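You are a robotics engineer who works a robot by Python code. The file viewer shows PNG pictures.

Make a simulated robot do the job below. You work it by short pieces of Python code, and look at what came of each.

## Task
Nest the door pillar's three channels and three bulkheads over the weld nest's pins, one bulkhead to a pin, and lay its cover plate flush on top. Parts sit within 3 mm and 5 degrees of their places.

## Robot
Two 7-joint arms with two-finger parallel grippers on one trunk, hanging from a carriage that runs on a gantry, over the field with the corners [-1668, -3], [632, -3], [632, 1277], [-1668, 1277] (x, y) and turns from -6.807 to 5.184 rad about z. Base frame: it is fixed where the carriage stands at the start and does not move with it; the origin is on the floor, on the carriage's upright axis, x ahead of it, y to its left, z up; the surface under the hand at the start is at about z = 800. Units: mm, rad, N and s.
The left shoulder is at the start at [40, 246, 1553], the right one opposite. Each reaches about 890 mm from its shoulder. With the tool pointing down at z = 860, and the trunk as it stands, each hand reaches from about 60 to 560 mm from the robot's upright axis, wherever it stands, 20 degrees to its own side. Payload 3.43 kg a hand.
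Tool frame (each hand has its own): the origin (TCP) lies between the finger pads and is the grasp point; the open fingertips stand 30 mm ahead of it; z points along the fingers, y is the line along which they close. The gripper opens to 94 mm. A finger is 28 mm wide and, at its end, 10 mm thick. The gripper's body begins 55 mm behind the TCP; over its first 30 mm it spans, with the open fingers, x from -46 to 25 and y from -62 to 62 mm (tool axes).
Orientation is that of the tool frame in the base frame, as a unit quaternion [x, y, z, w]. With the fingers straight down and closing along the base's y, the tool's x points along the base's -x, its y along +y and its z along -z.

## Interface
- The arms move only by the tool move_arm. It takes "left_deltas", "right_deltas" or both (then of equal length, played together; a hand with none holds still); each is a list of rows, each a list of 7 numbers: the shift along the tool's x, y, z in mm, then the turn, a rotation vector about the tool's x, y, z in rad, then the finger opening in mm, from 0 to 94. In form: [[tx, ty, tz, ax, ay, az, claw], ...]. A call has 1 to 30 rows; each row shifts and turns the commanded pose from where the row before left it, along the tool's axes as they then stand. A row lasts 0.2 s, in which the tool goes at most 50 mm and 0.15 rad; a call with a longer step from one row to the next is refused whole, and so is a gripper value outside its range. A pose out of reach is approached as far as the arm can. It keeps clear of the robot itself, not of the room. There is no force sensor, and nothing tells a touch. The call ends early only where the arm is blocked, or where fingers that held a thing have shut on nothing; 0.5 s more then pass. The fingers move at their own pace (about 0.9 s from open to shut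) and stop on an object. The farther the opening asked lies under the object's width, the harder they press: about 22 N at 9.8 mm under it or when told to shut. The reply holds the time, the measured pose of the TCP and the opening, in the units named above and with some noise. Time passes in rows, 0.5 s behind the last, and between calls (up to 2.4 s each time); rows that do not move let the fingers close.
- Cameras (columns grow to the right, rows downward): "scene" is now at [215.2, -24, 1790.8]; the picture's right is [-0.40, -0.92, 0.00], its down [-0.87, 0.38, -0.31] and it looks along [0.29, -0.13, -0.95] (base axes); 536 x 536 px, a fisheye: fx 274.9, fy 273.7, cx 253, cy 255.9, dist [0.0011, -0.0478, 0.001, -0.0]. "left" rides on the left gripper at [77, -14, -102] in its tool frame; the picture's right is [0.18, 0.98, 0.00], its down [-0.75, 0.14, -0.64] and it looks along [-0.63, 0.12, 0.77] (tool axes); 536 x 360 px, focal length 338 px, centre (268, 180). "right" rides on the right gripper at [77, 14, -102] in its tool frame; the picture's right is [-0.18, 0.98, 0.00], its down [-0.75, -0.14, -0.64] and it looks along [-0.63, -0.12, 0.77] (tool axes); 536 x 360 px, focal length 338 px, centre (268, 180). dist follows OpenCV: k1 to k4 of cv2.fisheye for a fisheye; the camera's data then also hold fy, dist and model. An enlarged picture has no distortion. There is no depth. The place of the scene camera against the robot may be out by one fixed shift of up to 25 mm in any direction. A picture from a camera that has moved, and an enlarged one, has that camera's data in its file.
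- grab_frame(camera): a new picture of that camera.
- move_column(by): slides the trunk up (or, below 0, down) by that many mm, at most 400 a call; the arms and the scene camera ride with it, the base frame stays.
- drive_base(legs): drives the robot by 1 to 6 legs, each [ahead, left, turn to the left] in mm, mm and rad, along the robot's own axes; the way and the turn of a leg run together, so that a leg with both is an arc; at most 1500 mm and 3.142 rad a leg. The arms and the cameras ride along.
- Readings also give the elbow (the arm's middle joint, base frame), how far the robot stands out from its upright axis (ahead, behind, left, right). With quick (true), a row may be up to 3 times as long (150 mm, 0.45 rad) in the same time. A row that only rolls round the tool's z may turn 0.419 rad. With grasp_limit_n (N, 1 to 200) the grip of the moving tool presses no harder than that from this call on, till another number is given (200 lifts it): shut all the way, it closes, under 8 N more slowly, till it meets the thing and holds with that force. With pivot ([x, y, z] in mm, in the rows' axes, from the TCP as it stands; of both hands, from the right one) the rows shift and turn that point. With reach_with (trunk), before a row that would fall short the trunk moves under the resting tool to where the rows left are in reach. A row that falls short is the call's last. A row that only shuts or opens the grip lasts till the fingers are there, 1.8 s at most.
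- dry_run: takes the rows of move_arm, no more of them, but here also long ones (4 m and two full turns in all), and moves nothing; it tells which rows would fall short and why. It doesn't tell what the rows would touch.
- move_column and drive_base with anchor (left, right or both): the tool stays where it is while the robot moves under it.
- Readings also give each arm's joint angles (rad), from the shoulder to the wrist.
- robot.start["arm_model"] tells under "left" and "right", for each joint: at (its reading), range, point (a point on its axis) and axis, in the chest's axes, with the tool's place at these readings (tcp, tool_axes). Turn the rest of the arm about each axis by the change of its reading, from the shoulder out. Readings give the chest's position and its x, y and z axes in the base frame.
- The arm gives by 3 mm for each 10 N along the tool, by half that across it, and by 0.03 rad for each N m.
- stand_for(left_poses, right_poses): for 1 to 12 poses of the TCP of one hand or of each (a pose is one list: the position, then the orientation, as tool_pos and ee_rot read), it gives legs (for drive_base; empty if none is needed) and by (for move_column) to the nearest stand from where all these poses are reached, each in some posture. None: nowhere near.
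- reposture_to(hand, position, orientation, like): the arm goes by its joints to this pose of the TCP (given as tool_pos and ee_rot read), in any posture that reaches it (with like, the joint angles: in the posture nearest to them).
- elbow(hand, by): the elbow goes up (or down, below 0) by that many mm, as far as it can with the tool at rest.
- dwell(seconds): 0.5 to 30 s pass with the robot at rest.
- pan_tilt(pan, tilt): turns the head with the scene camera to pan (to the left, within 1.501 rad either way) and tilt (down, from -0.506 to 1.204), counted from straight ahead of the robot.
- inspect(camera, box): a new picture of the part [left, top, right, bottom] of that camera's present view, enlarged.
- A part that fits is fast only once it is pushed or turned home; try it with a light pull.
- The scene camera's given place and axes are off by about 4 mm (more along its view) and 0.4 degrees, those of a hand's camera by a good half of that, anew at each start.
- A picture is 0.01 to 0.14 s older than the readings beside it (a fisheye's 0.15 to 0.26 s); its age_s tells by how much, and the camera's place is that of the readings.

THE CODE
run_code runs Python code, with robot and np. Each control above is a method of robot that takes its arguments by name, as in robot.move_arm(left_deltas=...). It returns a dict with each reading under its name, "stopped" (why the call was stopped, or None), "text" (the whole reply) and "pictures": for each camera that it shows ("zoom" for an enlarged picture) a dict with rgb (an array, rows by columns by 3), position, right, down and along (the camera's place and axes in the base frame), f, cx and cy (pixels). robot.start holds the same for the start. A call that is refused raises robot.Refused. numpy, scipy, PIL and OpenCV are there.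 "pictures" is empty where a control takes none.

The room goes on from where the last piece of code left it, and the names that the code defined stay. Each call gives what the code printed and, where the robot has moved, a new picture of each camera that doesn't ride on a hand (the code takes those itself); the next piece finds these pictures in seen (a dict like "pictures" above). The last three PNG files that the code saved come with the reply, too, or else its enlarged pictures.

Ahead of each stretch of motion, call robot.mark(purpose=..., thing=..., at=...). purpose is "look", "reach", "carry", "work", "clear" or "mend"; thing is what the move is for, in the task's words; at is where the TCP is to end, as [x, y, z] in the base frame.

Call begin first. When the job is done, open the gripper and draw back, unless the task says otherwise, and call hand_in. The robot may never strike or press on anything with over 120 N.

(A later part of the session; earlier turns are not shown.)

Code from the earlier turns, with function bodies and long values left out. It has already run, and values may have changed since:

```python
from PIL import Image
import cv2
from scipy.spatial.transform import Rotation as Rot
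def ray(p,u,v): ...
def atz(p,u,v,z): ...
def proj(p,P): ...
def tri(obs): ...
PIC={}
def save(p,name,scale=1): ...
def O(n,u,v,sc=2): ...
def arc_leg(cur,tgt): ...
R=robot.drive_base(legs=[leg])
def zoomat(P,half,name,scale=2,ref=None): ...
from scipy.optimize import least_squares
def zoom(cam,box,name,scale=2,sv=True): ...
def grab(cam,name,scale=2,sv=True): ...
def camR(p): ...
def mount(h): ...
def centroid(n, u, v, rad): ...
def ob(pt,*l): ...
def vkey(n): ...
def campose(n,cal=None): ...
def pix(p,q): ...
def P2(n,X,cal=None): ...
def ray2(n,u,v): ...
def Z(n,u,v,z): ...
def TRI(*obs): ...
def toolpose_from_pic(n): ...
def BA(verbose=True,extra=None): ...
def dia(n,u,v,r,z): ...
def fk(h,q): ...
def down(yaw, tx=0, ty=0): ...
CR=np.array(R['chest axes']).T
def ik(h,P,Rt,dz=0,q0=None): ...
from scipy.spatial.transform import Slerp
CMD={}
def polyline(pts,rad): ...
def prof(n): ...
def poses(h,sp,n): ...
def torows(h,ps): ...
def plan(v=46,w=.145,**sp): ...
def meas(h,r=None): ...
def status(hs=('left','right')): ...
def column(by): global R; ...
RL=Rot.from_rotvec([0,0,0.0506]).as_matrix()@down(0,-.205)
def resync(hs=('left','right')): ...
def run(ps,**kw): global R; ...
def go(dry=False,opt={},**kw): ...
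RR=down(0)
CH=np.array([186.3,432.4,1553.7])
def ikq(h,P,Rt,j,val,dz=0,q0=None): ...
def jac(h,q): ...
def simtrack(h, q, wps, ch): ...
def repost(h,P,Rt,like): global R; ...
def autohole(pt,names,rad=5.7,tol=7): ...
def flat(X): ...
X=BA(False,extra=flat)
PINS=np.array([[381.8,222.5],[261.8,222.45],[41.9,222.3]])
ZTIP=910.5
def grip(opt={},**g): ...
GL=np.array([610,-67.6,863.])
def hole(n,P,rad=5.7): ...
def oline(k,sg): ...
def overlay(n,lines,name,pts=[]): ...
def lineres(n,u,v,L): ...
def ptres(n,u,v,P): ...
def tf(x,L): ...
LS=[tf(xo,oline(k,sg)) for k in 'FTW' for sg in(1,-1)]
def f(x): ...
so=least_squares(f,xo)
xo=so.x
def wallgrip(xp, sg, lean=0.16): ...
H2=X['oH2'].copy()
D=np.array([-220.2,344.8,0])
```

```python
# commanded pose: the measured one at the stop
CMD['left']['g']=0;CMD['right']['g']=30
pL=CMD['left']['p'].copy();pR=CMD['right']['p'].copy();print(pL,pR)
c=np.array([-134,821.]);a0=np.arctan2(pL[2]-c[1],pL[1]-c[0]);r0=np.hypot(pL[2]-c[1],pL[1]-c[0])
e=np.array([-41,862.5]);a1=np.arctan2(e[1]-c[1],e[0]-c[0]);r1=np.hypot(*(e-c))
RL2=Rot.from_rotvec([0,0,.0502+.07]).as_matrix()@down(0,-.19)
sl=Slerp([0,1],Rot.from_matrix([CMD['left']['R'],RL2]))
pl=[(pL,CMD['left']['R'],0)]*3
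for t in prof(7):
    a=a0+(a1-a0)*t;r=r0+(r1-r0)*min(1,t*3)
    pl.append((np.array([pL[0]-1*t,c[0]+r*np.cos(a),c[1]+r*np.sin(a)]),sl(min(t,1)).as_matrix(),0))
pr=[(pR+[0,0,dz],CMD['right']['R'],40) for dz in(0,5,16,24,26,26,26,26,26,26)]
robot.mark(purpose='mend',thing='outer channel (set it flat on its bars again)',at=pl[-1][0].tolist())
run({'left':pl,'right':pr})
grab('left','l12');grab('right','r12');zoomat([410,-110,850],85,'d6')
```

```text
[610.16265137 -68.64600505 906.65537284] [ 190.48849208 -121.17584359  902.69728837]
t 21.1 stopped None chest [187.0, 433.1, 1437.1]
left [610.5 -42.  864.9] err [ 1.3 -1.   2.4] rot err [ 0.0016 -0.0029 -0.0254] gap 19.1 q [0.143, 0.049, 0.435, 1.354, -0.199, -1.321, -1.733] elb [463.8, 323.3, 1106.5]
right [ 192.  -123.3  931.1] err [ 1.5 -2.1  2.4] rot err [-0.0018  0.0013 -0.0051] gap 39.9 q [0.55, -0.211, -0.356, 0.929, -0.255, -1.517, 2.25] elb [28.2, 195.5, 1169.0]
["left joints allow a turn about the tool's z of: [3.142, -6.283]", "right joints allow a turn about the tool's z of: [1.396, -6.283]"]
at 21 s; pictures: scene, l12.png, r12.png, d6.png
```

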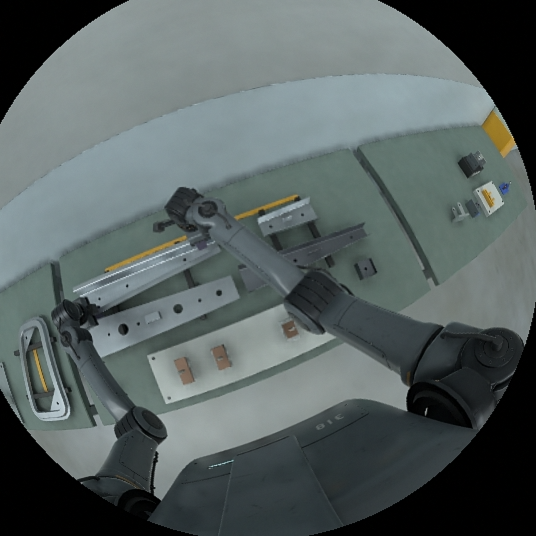

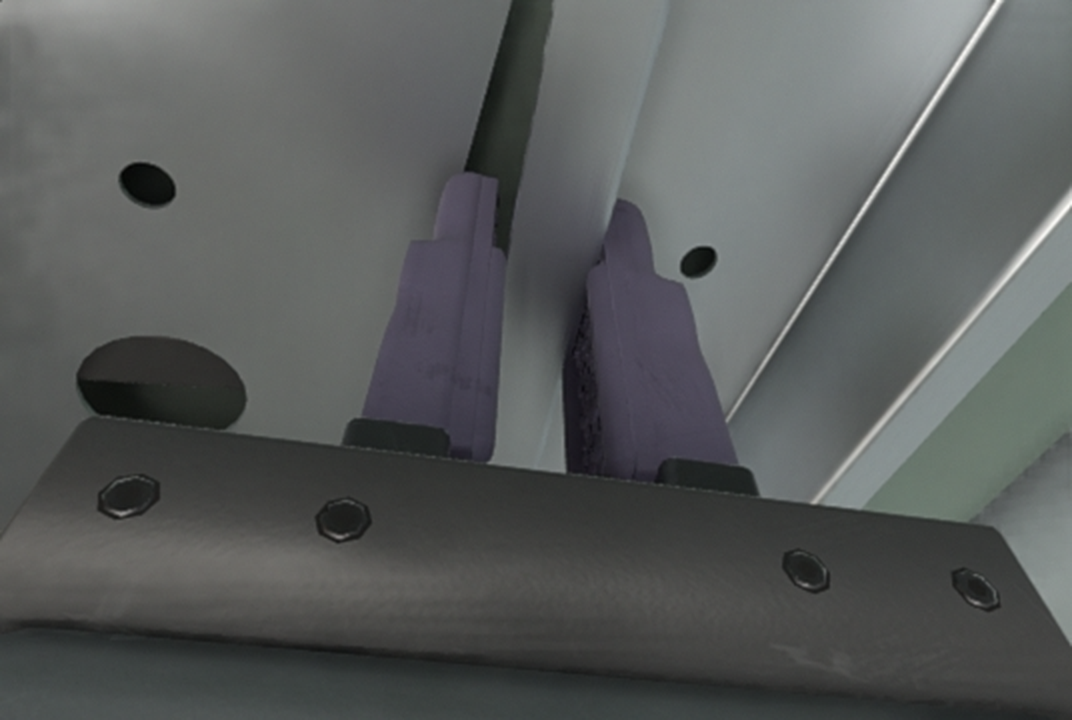

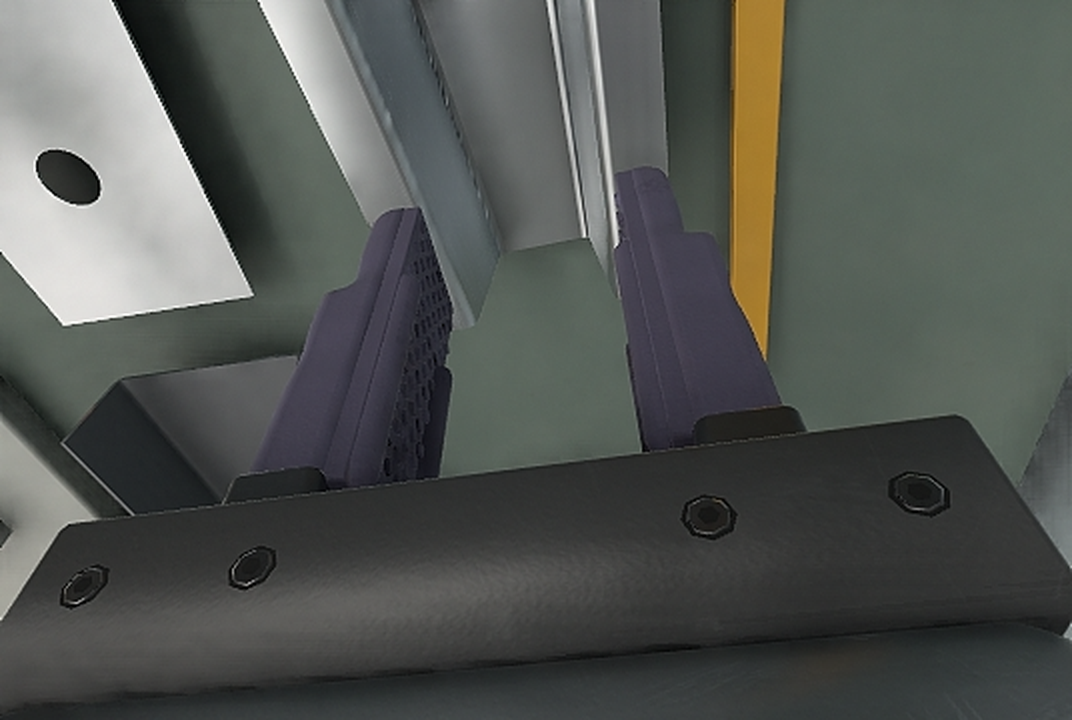

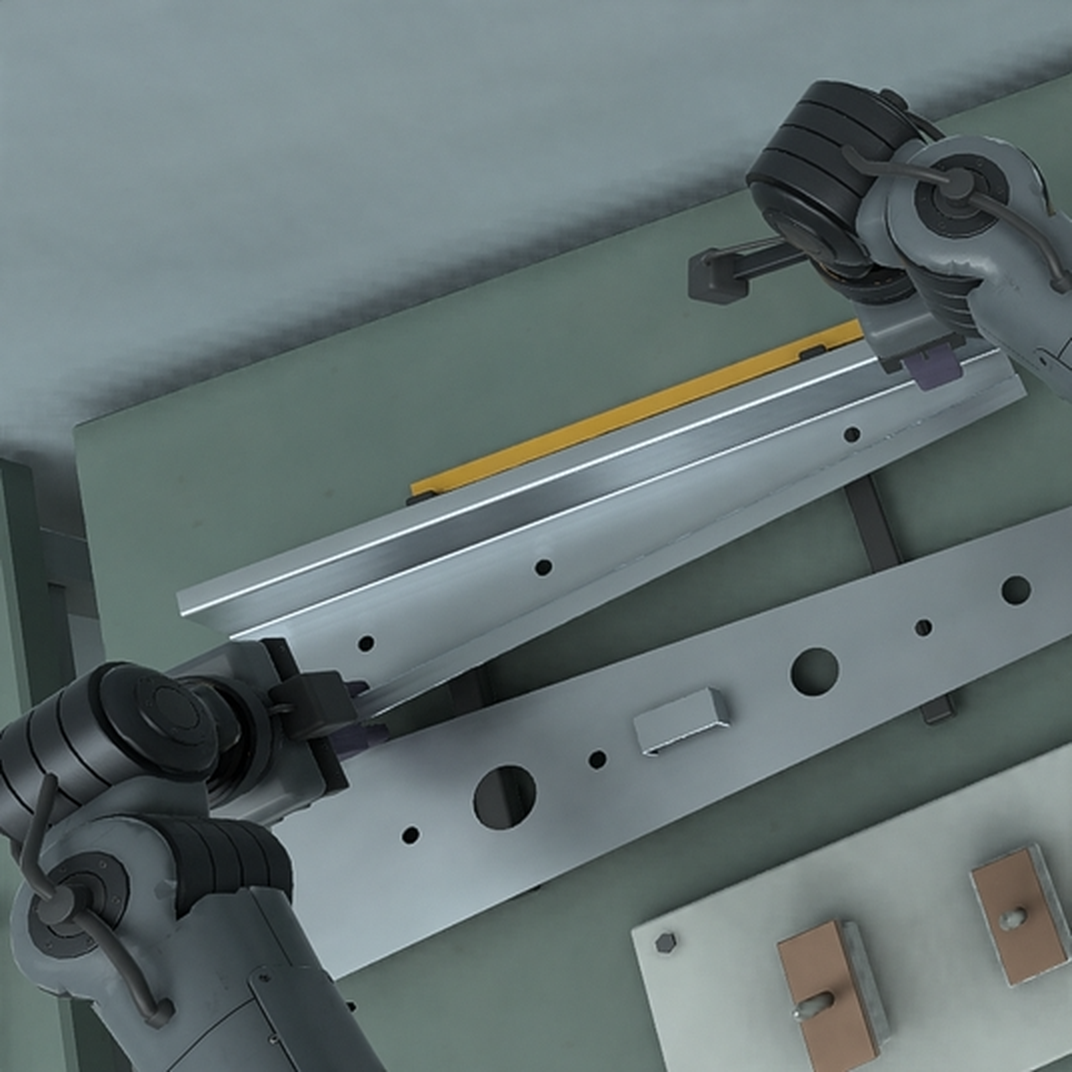

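```python
def holeuv(n,u,v,z,rad=5.7):
    return hole(n,Z(n,u,v,z),rad)
hs=[holeuv('d6',*uv,820.85)[0] for uv in((366,643),(543,567),(852,434))];print(hs)
print(hole('d6',X['cvH1'])[0]-X['cvH1'],hole('d6',X['cvH3'])[0]-X['cvH3'],holeuv('l12',698,262,820.85))
yaw=np.arctan2(*(hs[0]-hs[2])[1::-1]);print(yaw)
G,Rr=wallgrip(-242,-1,.14);Rz=Rot.from_rotvec([0,0,yaw]).as_matrix();GR=Rz@G+hs[1];RR=Rz@Rr;print(GR)
ch=CH+[64,-90,0]
q=simtrack('right',R['right_joint angles'],[(*meas('right'),-116),(GR,RR,-116)],ch)
simtrack('right',q,[([20,186,968],Rr,-11),([20,186,892],Rr,-11)],ch+[0,100,0])
q=simtrack('left',R['left_joint angles'],[(*meas('left'),-116)],ch)
simtrack('left',q,[([390,277,968],RL,-11),([390,277,892],RL,-11)],ch+[0,100,0])
```

```text
[array([604.58, -97.49, 820.85]), array([ 484.61, -102.6 ,  820.85]), array([ 264.84, -112.28,  820.85])]
[0.65067506 0.206991   0.00360362] [0.59231171 0.71402033 0.00449709] (array([605.53, -97.16, 820.85]), array([697.59, 262.24,   0.76]))
0.04350582072495542
[ 244.40766683 -149.15910707  862.85      ]
   right [ 192. -123.  931.] -116 [ 0.19 -0.1  -0.31  1.46 -0.34 -1.69  2.24] minq2 -0.20 err 0.0 [  50.  206. 1114.]
   right [ 244. -149.  863.] -116 [ 0.44 -0.21 -0.33  0.89 -0.26 -1.5   2.24] minq2 -0.21 err 0.0 [  87.  132. 1152.]
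   right [ 20 186 968] -11 [-0.42 -0.07  0.12  1.9  -0.49 -1.62  2.  ] minq2 -0.19 err 0.0 [  22.  509. 1221.]
   right [ 20 186 892] -11 [-0.36  0.06  0.    1.64 -0.42 -1.4   2.07] minq2 -0.06 err 0.0 [ -18.  488. 1215.]
   left [610. -42. 865.] -116 [-0.16 -0.07  0.37  1.7  -0.18 -1.34 -1.69] minq2 -0.07 err 0.0 [ 483.  330. 1098.]
   left [390 277 968] -11 [-0.63  0.3  -0.7   2.03  0.79 -1.08 -1.57] minq2 -0.09 err 0.0 [ 575.  583. 1263.]
   left [390 277 892] -11 [-0.62  0.21 -0.57  1.78  0.48 -0.92 -1.39] minq2 0.21 err 0.0 [ 548.  580. 1254.]
at 21 s; pictures: none, as the robot has not moved
```

```python
def drive(dx,dy,anchor=None):
    global R,CH,CR
    hd=np.arctan2(CR[1,0],CR[0,0]);leg=arc_leg([0,0,hd],[dx,dy,hd])
    R=robot.drive_base(legs=[leg],**({'anchor':anchor} if anchor else {}))
    CH=np.array([*R['chest position'][:2],1553.7]);CR=np.array(R['chest axes']).T
    status();print(R['robot x, y, heading'],R['chest axes'])
    if R['stopped']: raise RuntimeError(R['stopped'])
robot.mark(purpose='mend',thing='outer channel (new grip on its far wall)',at=GR.tolist())
drive(64,-90,'both')
resync()
grab('left','l13',sv=False);zoomat([410,-110,850],85,'d7')
hs=[hole('d7',h)[0] for h in hs];print(hs)
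print(hole('d7',X['cvH1'])[0]-X['cvH1'],hole('d7',X['cvH3'])[0]-X['cvH3'],holeuv('l13',698,262,820.85))
```

```text
t 24.1 stopped None chest [250.6, 342.3, 1437.2]
left [610.4 -41.6 864.9] err [ 1.2 -0.6  2.4] rot err [-0.0004 -0.0029 -0.0234] gap 19.1 q [-0.161, -0.068, 0.365, 1.703, -0.199, -1.342, -1.663] elb [485.7, 330.8, 1098.1]
right [ 191.6 -123.7  931. ] err [ 1.1 -2.5  2.3] rot err [-0.0018  0.0013 -0.0051] gap 39.9 q [0.187, -0.096, -0.311, 1.47, -0.304, -1.686, 2.21] elb [48.2, 208.5, 1108.8]
[251.6, 342.9, -1.554] [[0.017, -0.9999, 0.0], [0.9999, 0.017, 0.0004], [-0.0004, 0.0, 1.0]]
resync left [610.4 -41.6 864.9] [611.1 -41.  864.4] [-0.0012  0.0024 -0.0002]
resync right [ 191.6 -123.7  931. ] [ 191.2 -122.7  930.7] [ 0.0017  0.0005 -0.0019]
[array([604.14, -96.92, 820.85]), array([ 484.3 , -102.13,  820.85]), array([ 264.48, -111.9 ,  820.85])]
[0.24067506 0.376991   0.00360362] [0.40231171 0.76402033 0.00449709] (array([605.49, -96.84, 820.85]), array([697.34, 262.52,   0.76]))
at 24 s; pictures: scene, d7.png
```

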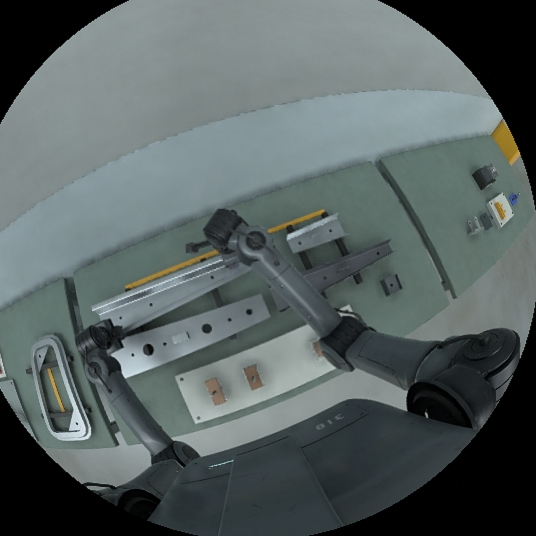

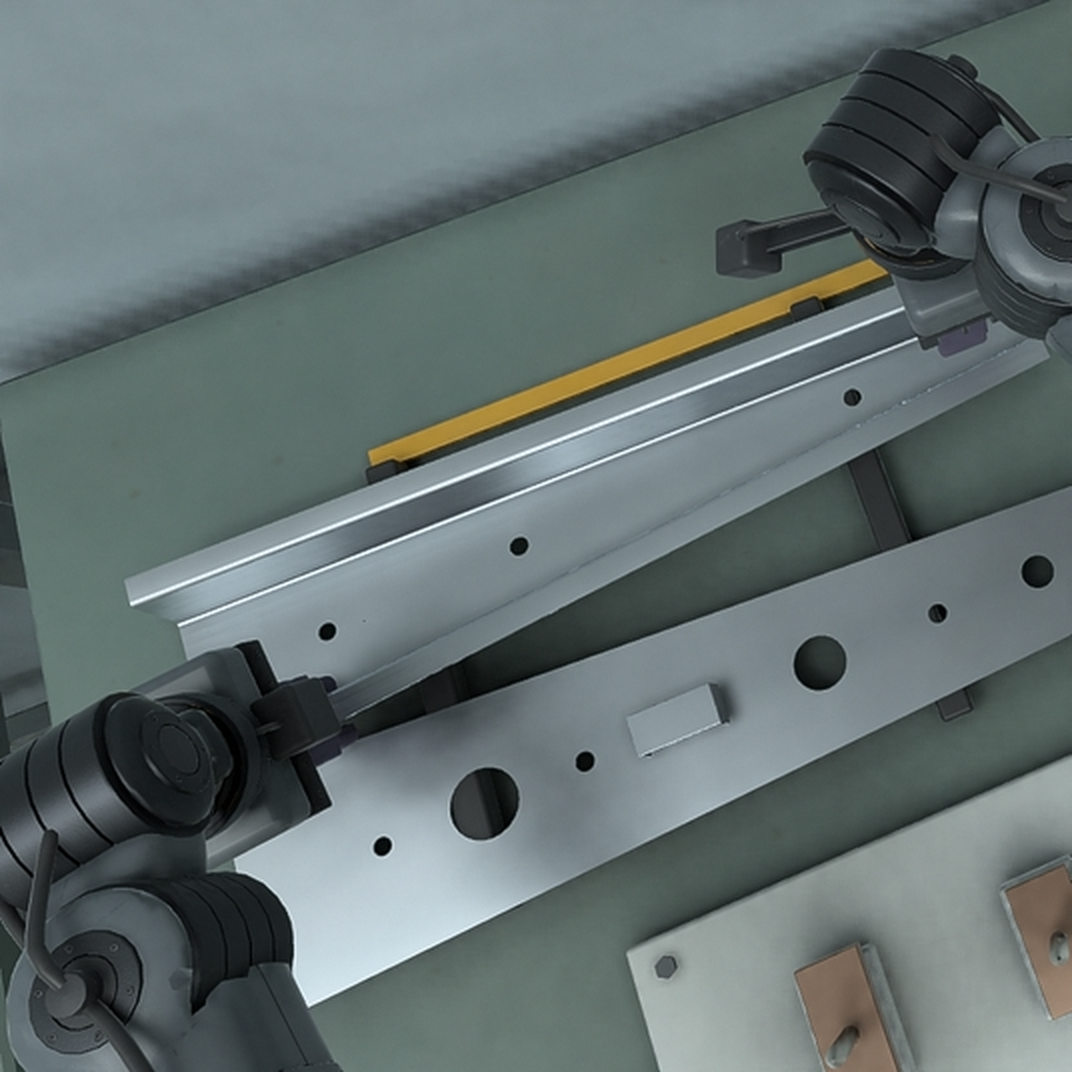

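```python
GR=GR+[-.3,0,0]
go(right=dict(via=[GR-55*RR[:,2]],p=GR,R=RR,g=36,rs=(0,.5),rad=12),v=24)
grip(right=0)
grab('left','l14');grab('right','r14');zoomat([410,-110,850],85,'d8')
hs=[hole('d8',h)[0] for h in hs];print(hs)
print(hole('r14',hs[2]),hole('l14',hs[0]))
```

```text
7 rows; dry: every row is in reach
t 26.7 stopped None chest [250.2, 342.3, 1437.2]
right [ 242.  -148.3  860.9] err [-2.1  0.9 -2. ] rot err [0.0001 0.0024 0.0009] gap 35.7 q [0.429, -0.208, -0.335, 0.899, -0.199, -1.499, 2.183] elb [89.6, 134.7, 1150.8]
["right joints allow a turn about the tool's z of: [0.698, -6.283]"]
t 27.4 stopped None chest [250.2, 342.3, 1437.2]
right [ 242.  -147.9  861.2] err [-2.1  1.3 -1.6] rot err [ 0.0022  0.0025 -0.0012] gap 21.5 q [0.429, -0.208, -0.335, 0.902, -0.199, -1.501, 2.183] elb [87.3, 133.7, 1148.6]
["right joints allow a turn about the tool's z of: [0.698, -6.283]"]
[array([603.94, -96.51, 820.85]), array([ 483.85, -101.44,  820.85]), array([ 264.07, -110.45,  820.85])]
(array([ 262.56, -111.57,  820.85]), array([370.05, 154.13,   0.92])) (array([603.9 , -97.4 , 820.85]), array([696.1 , 261.46,   0.76]))
at 27 s; pictures: scene, l14.png, r14.png, d8.png
```

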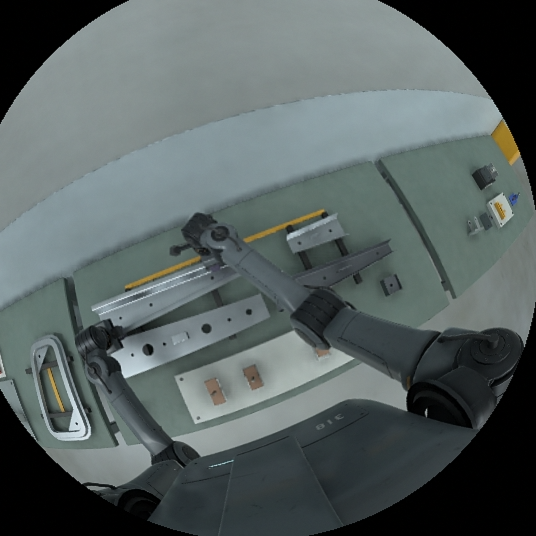

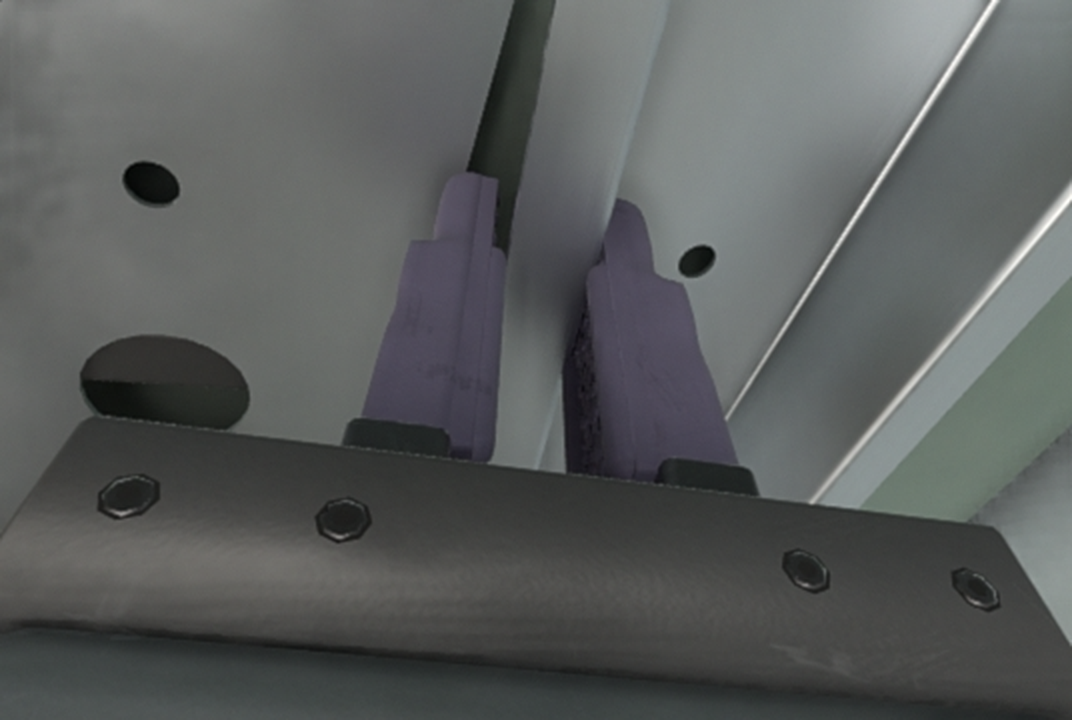

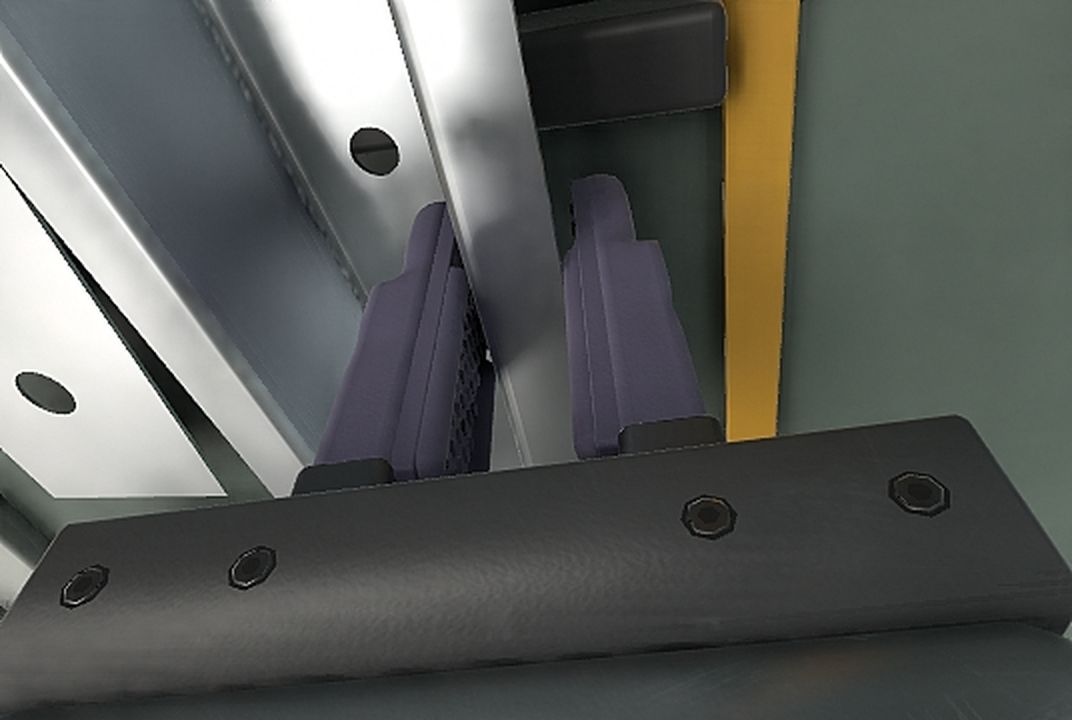

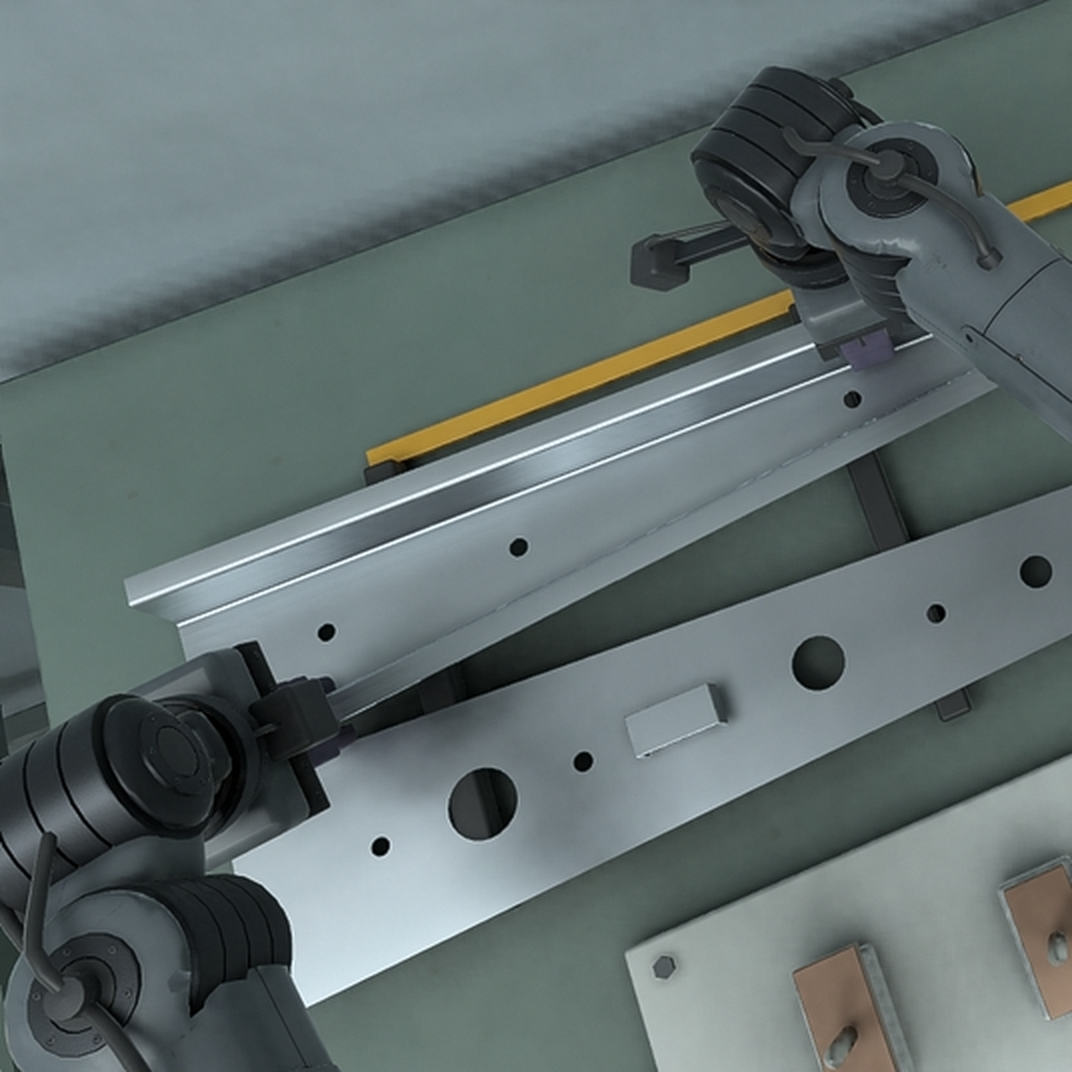

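```python
def column(by):
    global R
    R=robot.move_column(by=by)
    for h in CMD: CMD[h]['p']=CMD[h]['p']+[0,0,by]
    status()
    if R['stopped']: raise RuntimeError(R['stopped'])
resync()
robot.mark(purpose='carry',thing='outer channel',at=[390,277,893])
go(left=dict(p=CMD['left']['p']+[0,0,18]),right=dict(p=CMD['right']['p']+[0,0,18]),v=7)
grab('left','l15');grab('right','r15');zoomat([410,-110,850],85,'d9')
print(centroid('l15',696,261,20),centroid('r15',374,151,25),centroid('r14',374,151,24))
```

```text
resync left [608.8 -42.2 865.8] [610.  -41.4 864.9] [ 0.0014 -0.0025  0.0021]
resync right [ 242.  -147.9  861.2] [ 241.  -148.9  859.1] [ 0.0014  0.0001 -0.0031]
4 rows; dry: every row is in reach
t 29.3 stopped None chest [250.1, 342.7, 1437.2]
left [609.5 -41.6 883.9] err [0.1 0.2 0.5] rot err [0.0006 0.0007 0.0009] gap 19.1 q [-0.159, -0.082, 0.379, 1.756, -0.218, -1.391, -1.665] elb [483.4, 330.5, 1098.7]
right [ 243.  -149.2  878.1] err [ 1.5 -0.8 -0.1] rot err [0.0027 0.0019 0.0006] gap 21.5 q [0.415, -0.211, -0.325, 0.967, -0.201, -1.56, 2.18] elb [86.8, 140.6, 1147.1]
["left joints allow a turn about the tool's z of: [3.142, -1.745]", "right joints allow a turn about the tool's z of: [0.873, -6.283]"]
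(np.float64(695.6392912719976), np.float64(259.7109396500393), np.float64(16.56123579715392)) (np.float64(372.21626881338364), np.float64(153.2475500899137), np.float64(25.58729603361981)) (np.float64(373.91079017277303), np.float64(151.49148495348115), np.float64(24.377832710348596))
at 29 s; pictures: scene, l15.png, r15.png, d9.png
```

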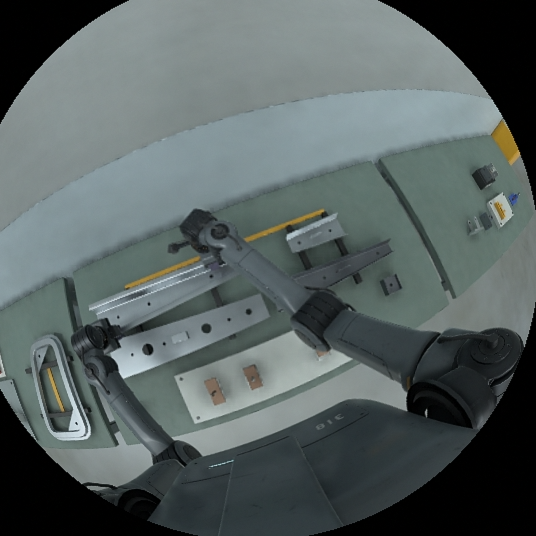

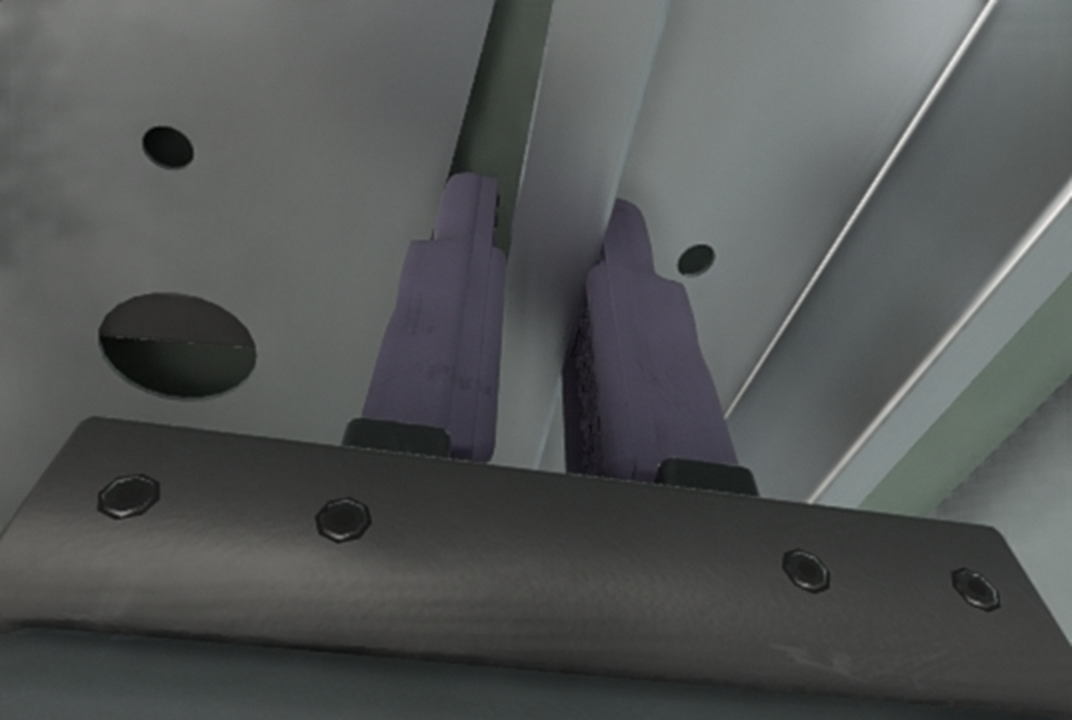

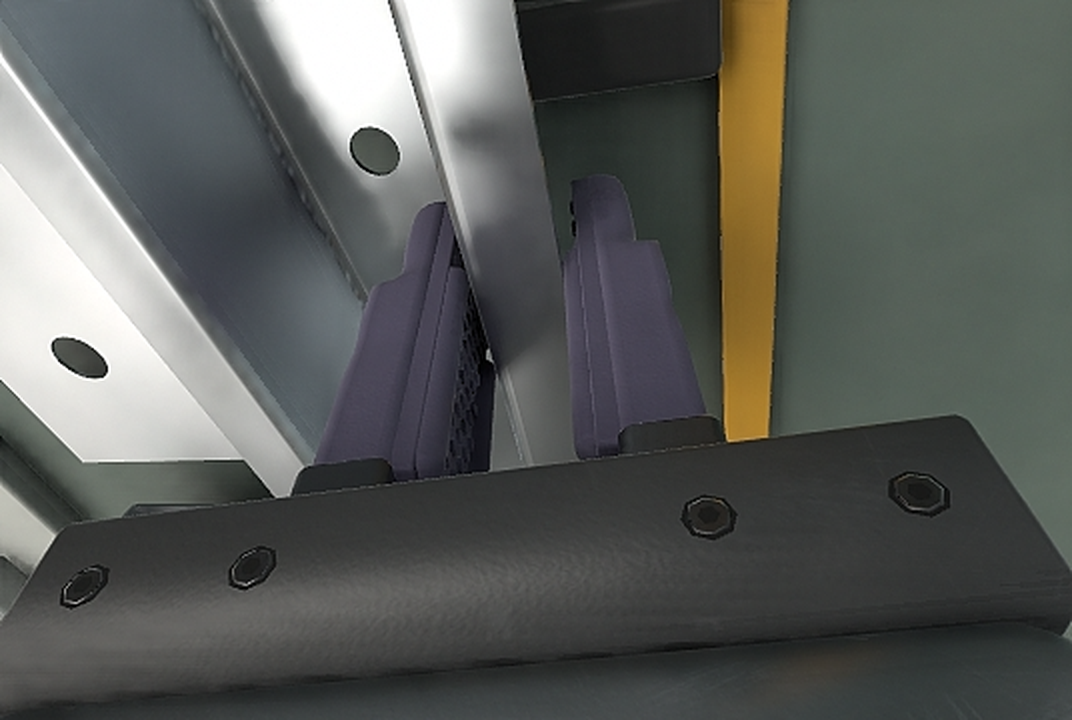

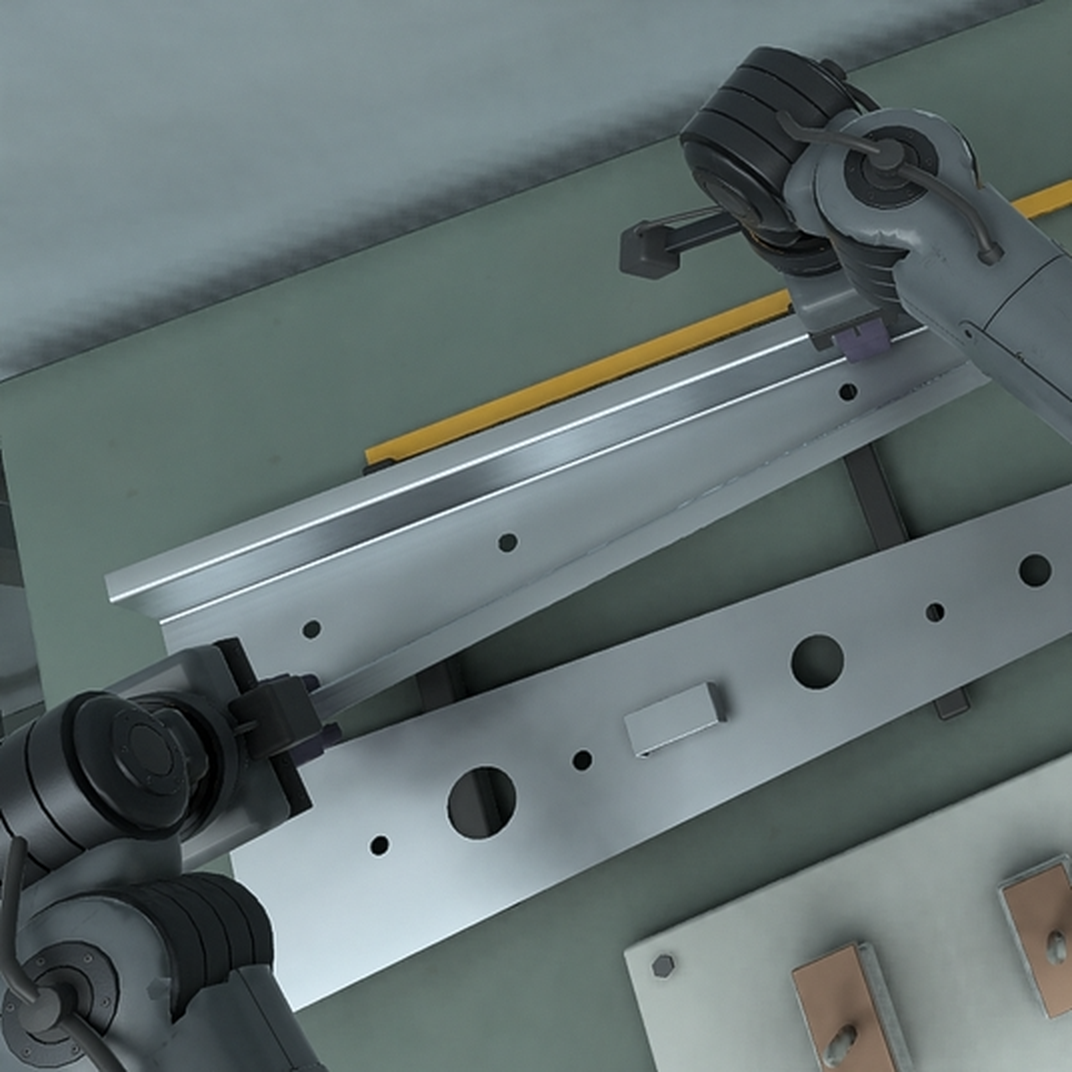

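```python
def rigid(hs_,piv,to,rv=(0,0,0),v=35,n=None,via=[],rad=30):
    piv=np.array(piv,float);pts,d=polyline([piv]+list(via)+[to],rad);rv=np.array(rv,float)
    if n is None:
        n=1
        while np.diff(np.r_[0,prof(n)]).max()*d[-1]>v: n+=1
    ps={h:[] for h in hs_}
    for t in prof(n):
        p=np.array([np.interp(t*d[-1],d,pts[:,k]) for k in range(3)]);Q=Rot.from_rotvec(rv*t).as_matrix()
        for h in hs_: ps[h].append((p+Q@(CMD[h]['p']-piv),Q@CMD[h]['R'],CMD[h]['g']))
    t=robot.dry_run(**{h+'_deltas':torows(h,ps[h]) for h in ps})['text'];print(n,'rows',t)
    if t!='every row is in reach': raise RuntimeError('not run')
    run(ps)
B=('left','right')
h0=np.array([hole('d9',h+[0,0,18])[0] for h in hs]);print(h0)
column(90)
ch0=np.array(R['chest position']);CR0=np.array(R['chest axes']).T
drive(0,100)
Q=CR@CR0.T;Q=Rot.from_rotvec([0,0,Rot.from_matrix(Q).as_rotvec()[2]]).as_matrix();ch1=np.array(R['chest position']);ch1[2]=ch0[2]
for h in B: CMD[h]['p']=ch1+Q@(CMD[h]['p']-ch0);CMD[h]['R']=Q@CMD[h]['R']
h1=(h0+[0,0,90]-ch0)@Q.T+ch1;yaw=np.arctan2(*(h1[0]-h1[2])[1::-1]);print(h1,yaw);status()
rigid(B,h1[1],[*PINS[1],922],[0,0,-yaw])
grab('left','l16');grab('right','r16');zoomat([212,222,922],100,'e0')
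```

```text
[[ 602.99  -95.95  838.85]
 [ 483.25 -100.99  838.85]
 [ 263.82 -110.12  838.85]]
t 31.0 stopped None chest [250.5, 342.6, 1527.1]
left [608.7 -42.5 973.6] err [-0.7 -0.7  0.2] rot err [0.0024 0.0048 0.0005] gap 19.1 q [-0.159, -0.084, 0.38, 1.754, -0.215, -1.391, -1.672] elb [482.9, 330.2, 1186.5]
right [ 241.8 -147.5  968. ] err [ 0.3  0.9 -0.2] rot err [ 0.0027  0.004  -0.0013] gap 21.5 q [0.417, -0.208, -0.321, 0.969, -0.241, -1.562, 2.217] elb [88.3, 139.8, 1236.3]
t 33.5 stopped None chest [249.1, 442.3, 1527.3]
left [609.7  58.6 972.3] err [  0.3 100.4  -1.1] rot err [0.0025 0.0028 0.0007] gap 19.0 q [-0.159, -0.084, 0.379, 1.756, -0.215, -1.393, -1.67] elb [480.0, 432.0, 1188.1]
right [242.4 -49.1 969.3] err [ 0.9 99.3  1.1] rot err [0.0027 0.0039 0.0007] gap 21.5 q [0.469, -0.187, -0.295, 0.901, -0.595, -1.532, 2.538] elb [79.4, 223.6, 1244.2]
[248.7, 442.0, -1.551] [[0.017, -0.9999, -0.0009], [0.9999, 0.017, -0.0002], [0.0002, -0.0009, 1.0]]
[[601.58997099   3.74997668 928.85      ]
 [481.84997066  -1.2900154  928.85      ]
 [262.41997006 -10.42000088 928.85      ]] 0.04175411120000912
t 33.5 stopped None chest [249.1, 442.3, 1527.3]
left [609.7  58.6 972.3] err [ 1.7  0.7 -1.1] rot err [0.0025 0.0028 0.0007] gap 19.0 q [-0.159, -0.084, 0.379, 1.756, -0.215, -1.393, -1.67] elb [480.0, 432.0, 1188.1]
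right [242.4 -49.1 969.3] err [ 2.3 -0.4  1.1] rot err [0.0027 0.0039 0.0007] gap 21.5 q [0.469, -0.187, -0.295, 0.901, -0.595, -1.532, 2.538] elb [79.4, 223.6, 1244.2]
12 rows every row is in reach
t 36.3 stopped None chest [249.3, 442.2, 1527.7]
left [391.8 277.3 967.8] err [1.5 1.  1.3] rot err [0.0049 0.0011 0.0044] gap 18.7 q [-0.492, 0.475, -0.899, 2.079, 0.86, -1.194, -1.4] elb [626.6, 543.1, 1241.1]
right [ 21.5 186.1 965.1] err [3.2 0.9 3.8] rot err [ 0.0067  0.003  -0.0037] gap 21.5 q [-0.361, -0.169, 0.271, 1.895, -0.93, -1.693, 2.264] elb [53.5, 489.4, 1201.9]
["left joints allow a turn about the tool's z of: [4.887, -1.745]", "right joints allow a turn about the tool's z of: [2.094, -0.698]"]
at 36 s; pictures: scene, l16.png, r16.png, e0.png
```

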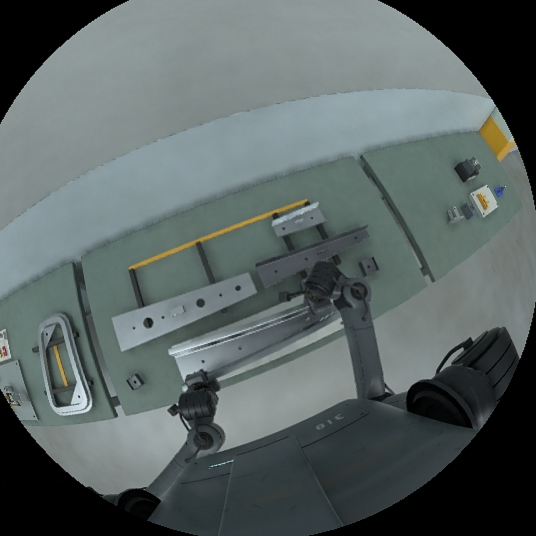

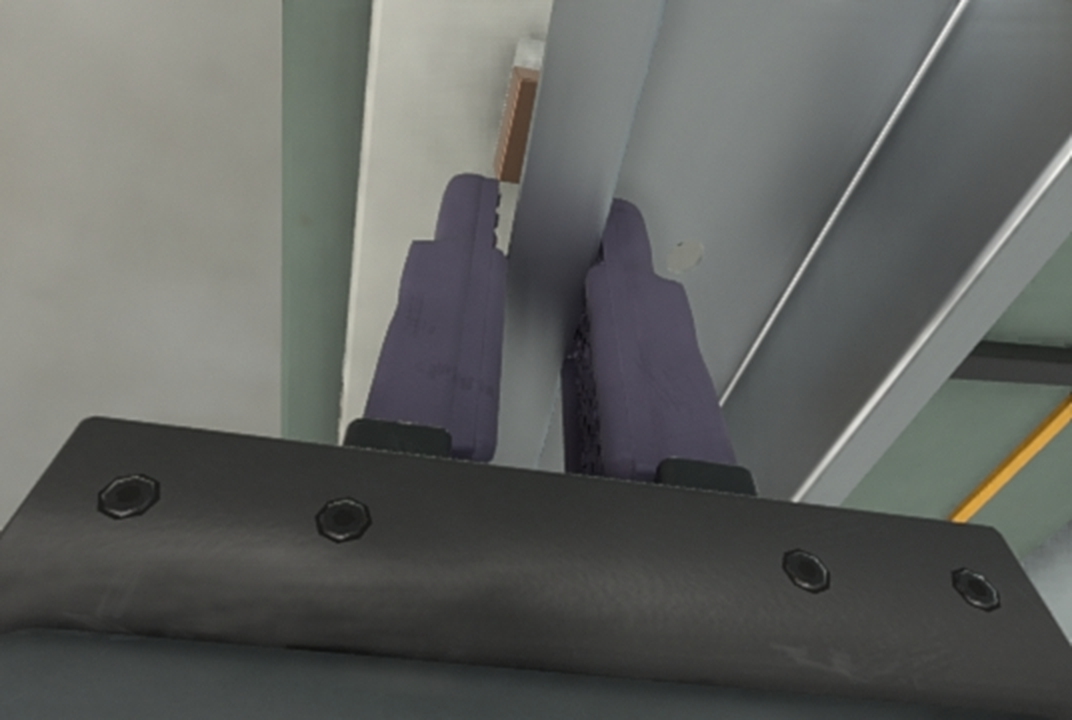

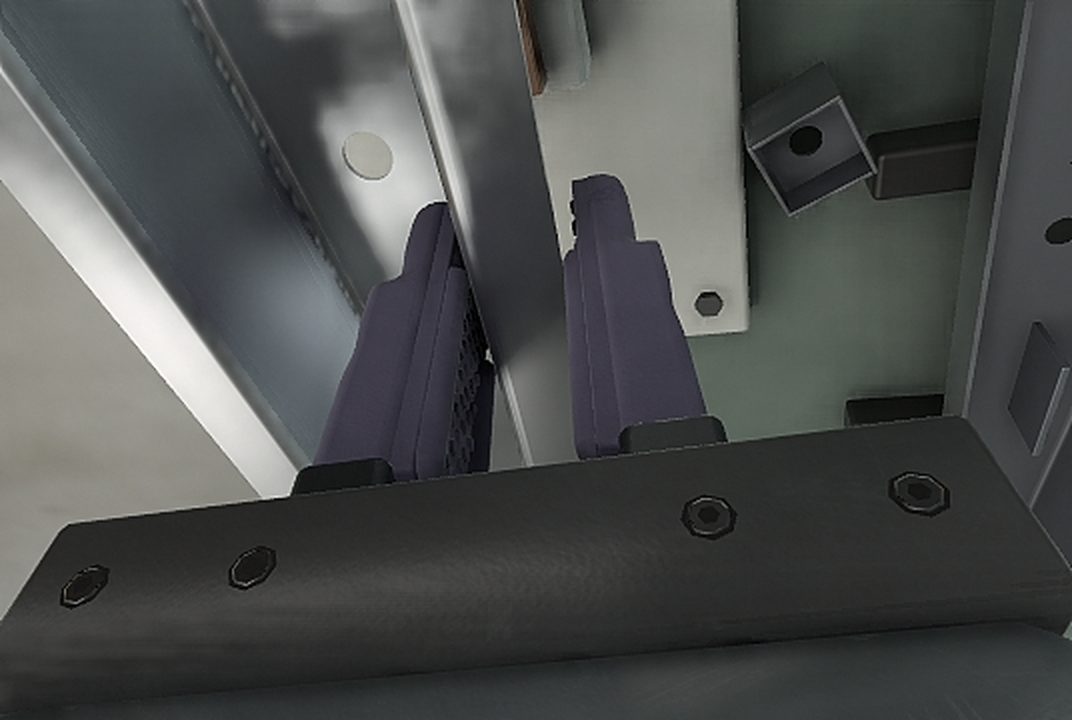

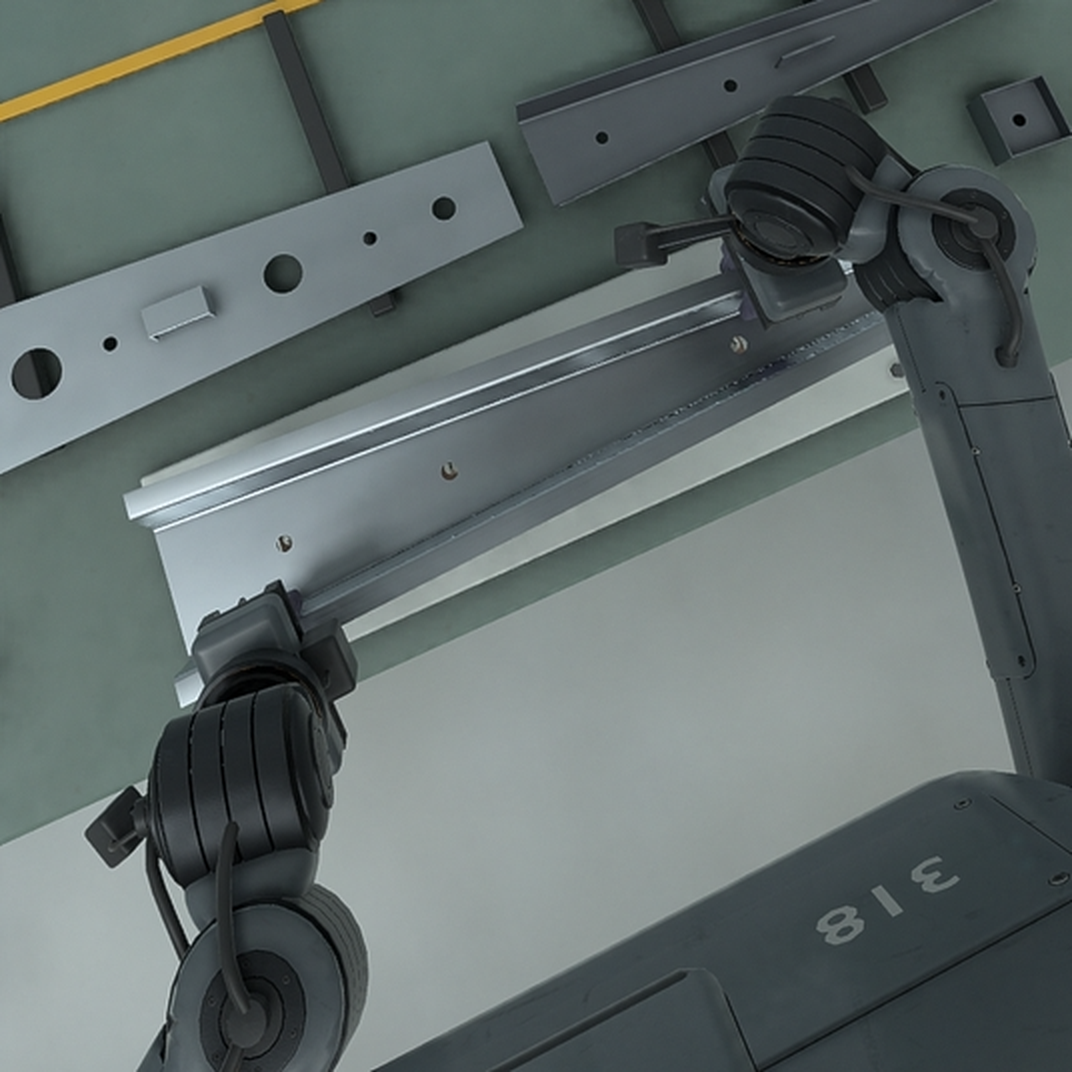

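```python
def ortho(n,c,z,half=14,px=356):
    # top view as the robot sees it: +x to the left, +y down
    g=(np.arange(px)+.5)/px*2*half-half;A,Bq=np.meshgrid(c[0]-g,c[1]+g)
    uv=(P2(n,np.stack([A,Bq,np.full_like(A,z)],-1))+.5)/2-.5
    return cv2.remap(PIC[n]['rgb'],uv[...,0].astype('f4'),uv[...,1].astype('f4'),cv2.INTER_CUBIC)
from scipy.ndimage import map_coordinates,gaussian_filter
def circfit(im,half,rad=(5.2,6.3),rng=6):
    px=im.shape[0];k=px/2/half;f=gaussian_filter(im.astype(float),(2,2,0));a=np.linspace(0,2*np.pi,48,endpoint=False);cs,sn=np.cos(a),np.sin(a)
    def sc(cx,cy,r):
        def sm(rr): return np.stack([map_coordinates(f[...,c],[(cy[:,None]+rr*sn+half)*k-.5,(cx[:,None]+rr*cs+half)*k-.5],order=1) for c in range(3)],-1)
        return np.sqrt(np.linalg.norm(sm(r+.45)-sm(r-.45),axis=-1)).mean(1)
    best=(0,0,5.7)
    for step,rg in((.3,rng),(.06,.4)):
        g=np.arange(-rg,rg+1e-6,step);cx,cy=[x.ravel() for x in np.meshgrid(best[0]+g,best[1]+g)]
        rs=np.arange(rad[0],rad[1],.25 if step>.1 else .1);S=np.array([sc(cx,cy,r) for r in rs]);i,j=np.unravel_index(S.argmax(),S.shape);best=(cx[j],cy[j],rs[i])
    return best
def pinview(z,name,idx=(0,1,2),half=14,extra=[]):
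    ref=robot.grab_frame(camera='scene')['pictures']['scene'];top=[];bot=[];out=[]
    for i,(c,zz) in enumerate([(PINS[i],z) for i in idx]+[(e[:2],e[2]) for e in extra]):
        u,v=proj(ref,[*c,zz]);n=f'{name}_{i}';zoom('scene',[u-18,v-18,u+18,v+18],n,sv=False)
        im=ortho(n,c,zz,half);k=im.shape[0]/2/half;cx,cy,r=circfit(im,half);top.append(im.copy())
        T=lambda x,y:(int(((x+half)*k-.5)*8),int(((y+half)*k-.5)*8))
        cv2.circle(im,T(cx,cy),int(r*k*8),(255,0,0),1,cv2.LINE_AA,3);cv2.circle(im,T(cx,cy),16,(255,0,0),-1,cv2.LINE_AA,3)
        cv2.circle(im,T(0,0),16,(0,255,0),-1,cv2.LINE_AA,3)
        if i<len(idx):
            tp=Z(n,*P2(n,[*c,ZTIP]),zz);cv2.circle(im,T(c[0]-tp[0],tp[1]-c[1]),int(1.6*k*8),(255,255,0),1,cv2.LINE_AA,3)
        bot.append(im);out.append([-cx,cy]);print(np.round(c,1),'hole offset (x,y)',np.round([-cx,cy],2),'r',round(r,2))
    save(np.vstack([np.hstack(top),np.hstack(bot)]),name);return np.array(out)
off=pinview(923,'e1',extra=[X['cvH3']])
grab('left','l16');grab('right','r16')
for n in('l16','r16'):print(toolpose_from_pic(n)[1])
print(PIC['e1_0']['position'])
```

```text
[381.8 222.5] hole offset (x,y) [1.42 2.24] r 5.3
[261.8 222.4] hole offset (x,y) [2.02 2.18] r 5.7
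[ 41.9 222.3] hole offset (x,y) [2.02 1.88] r 5.8
[261.9  32.3] hole offset (x,y) [1.06 0.26] r 5.7
[393.80406374 277.53663236 967.30998787]
[ 21.79180441 184.91851918 964.08083875]
[ 229.9  226.7 1764.9]
at 36 s; pictures: e1.png, l16.png, r16.png
```

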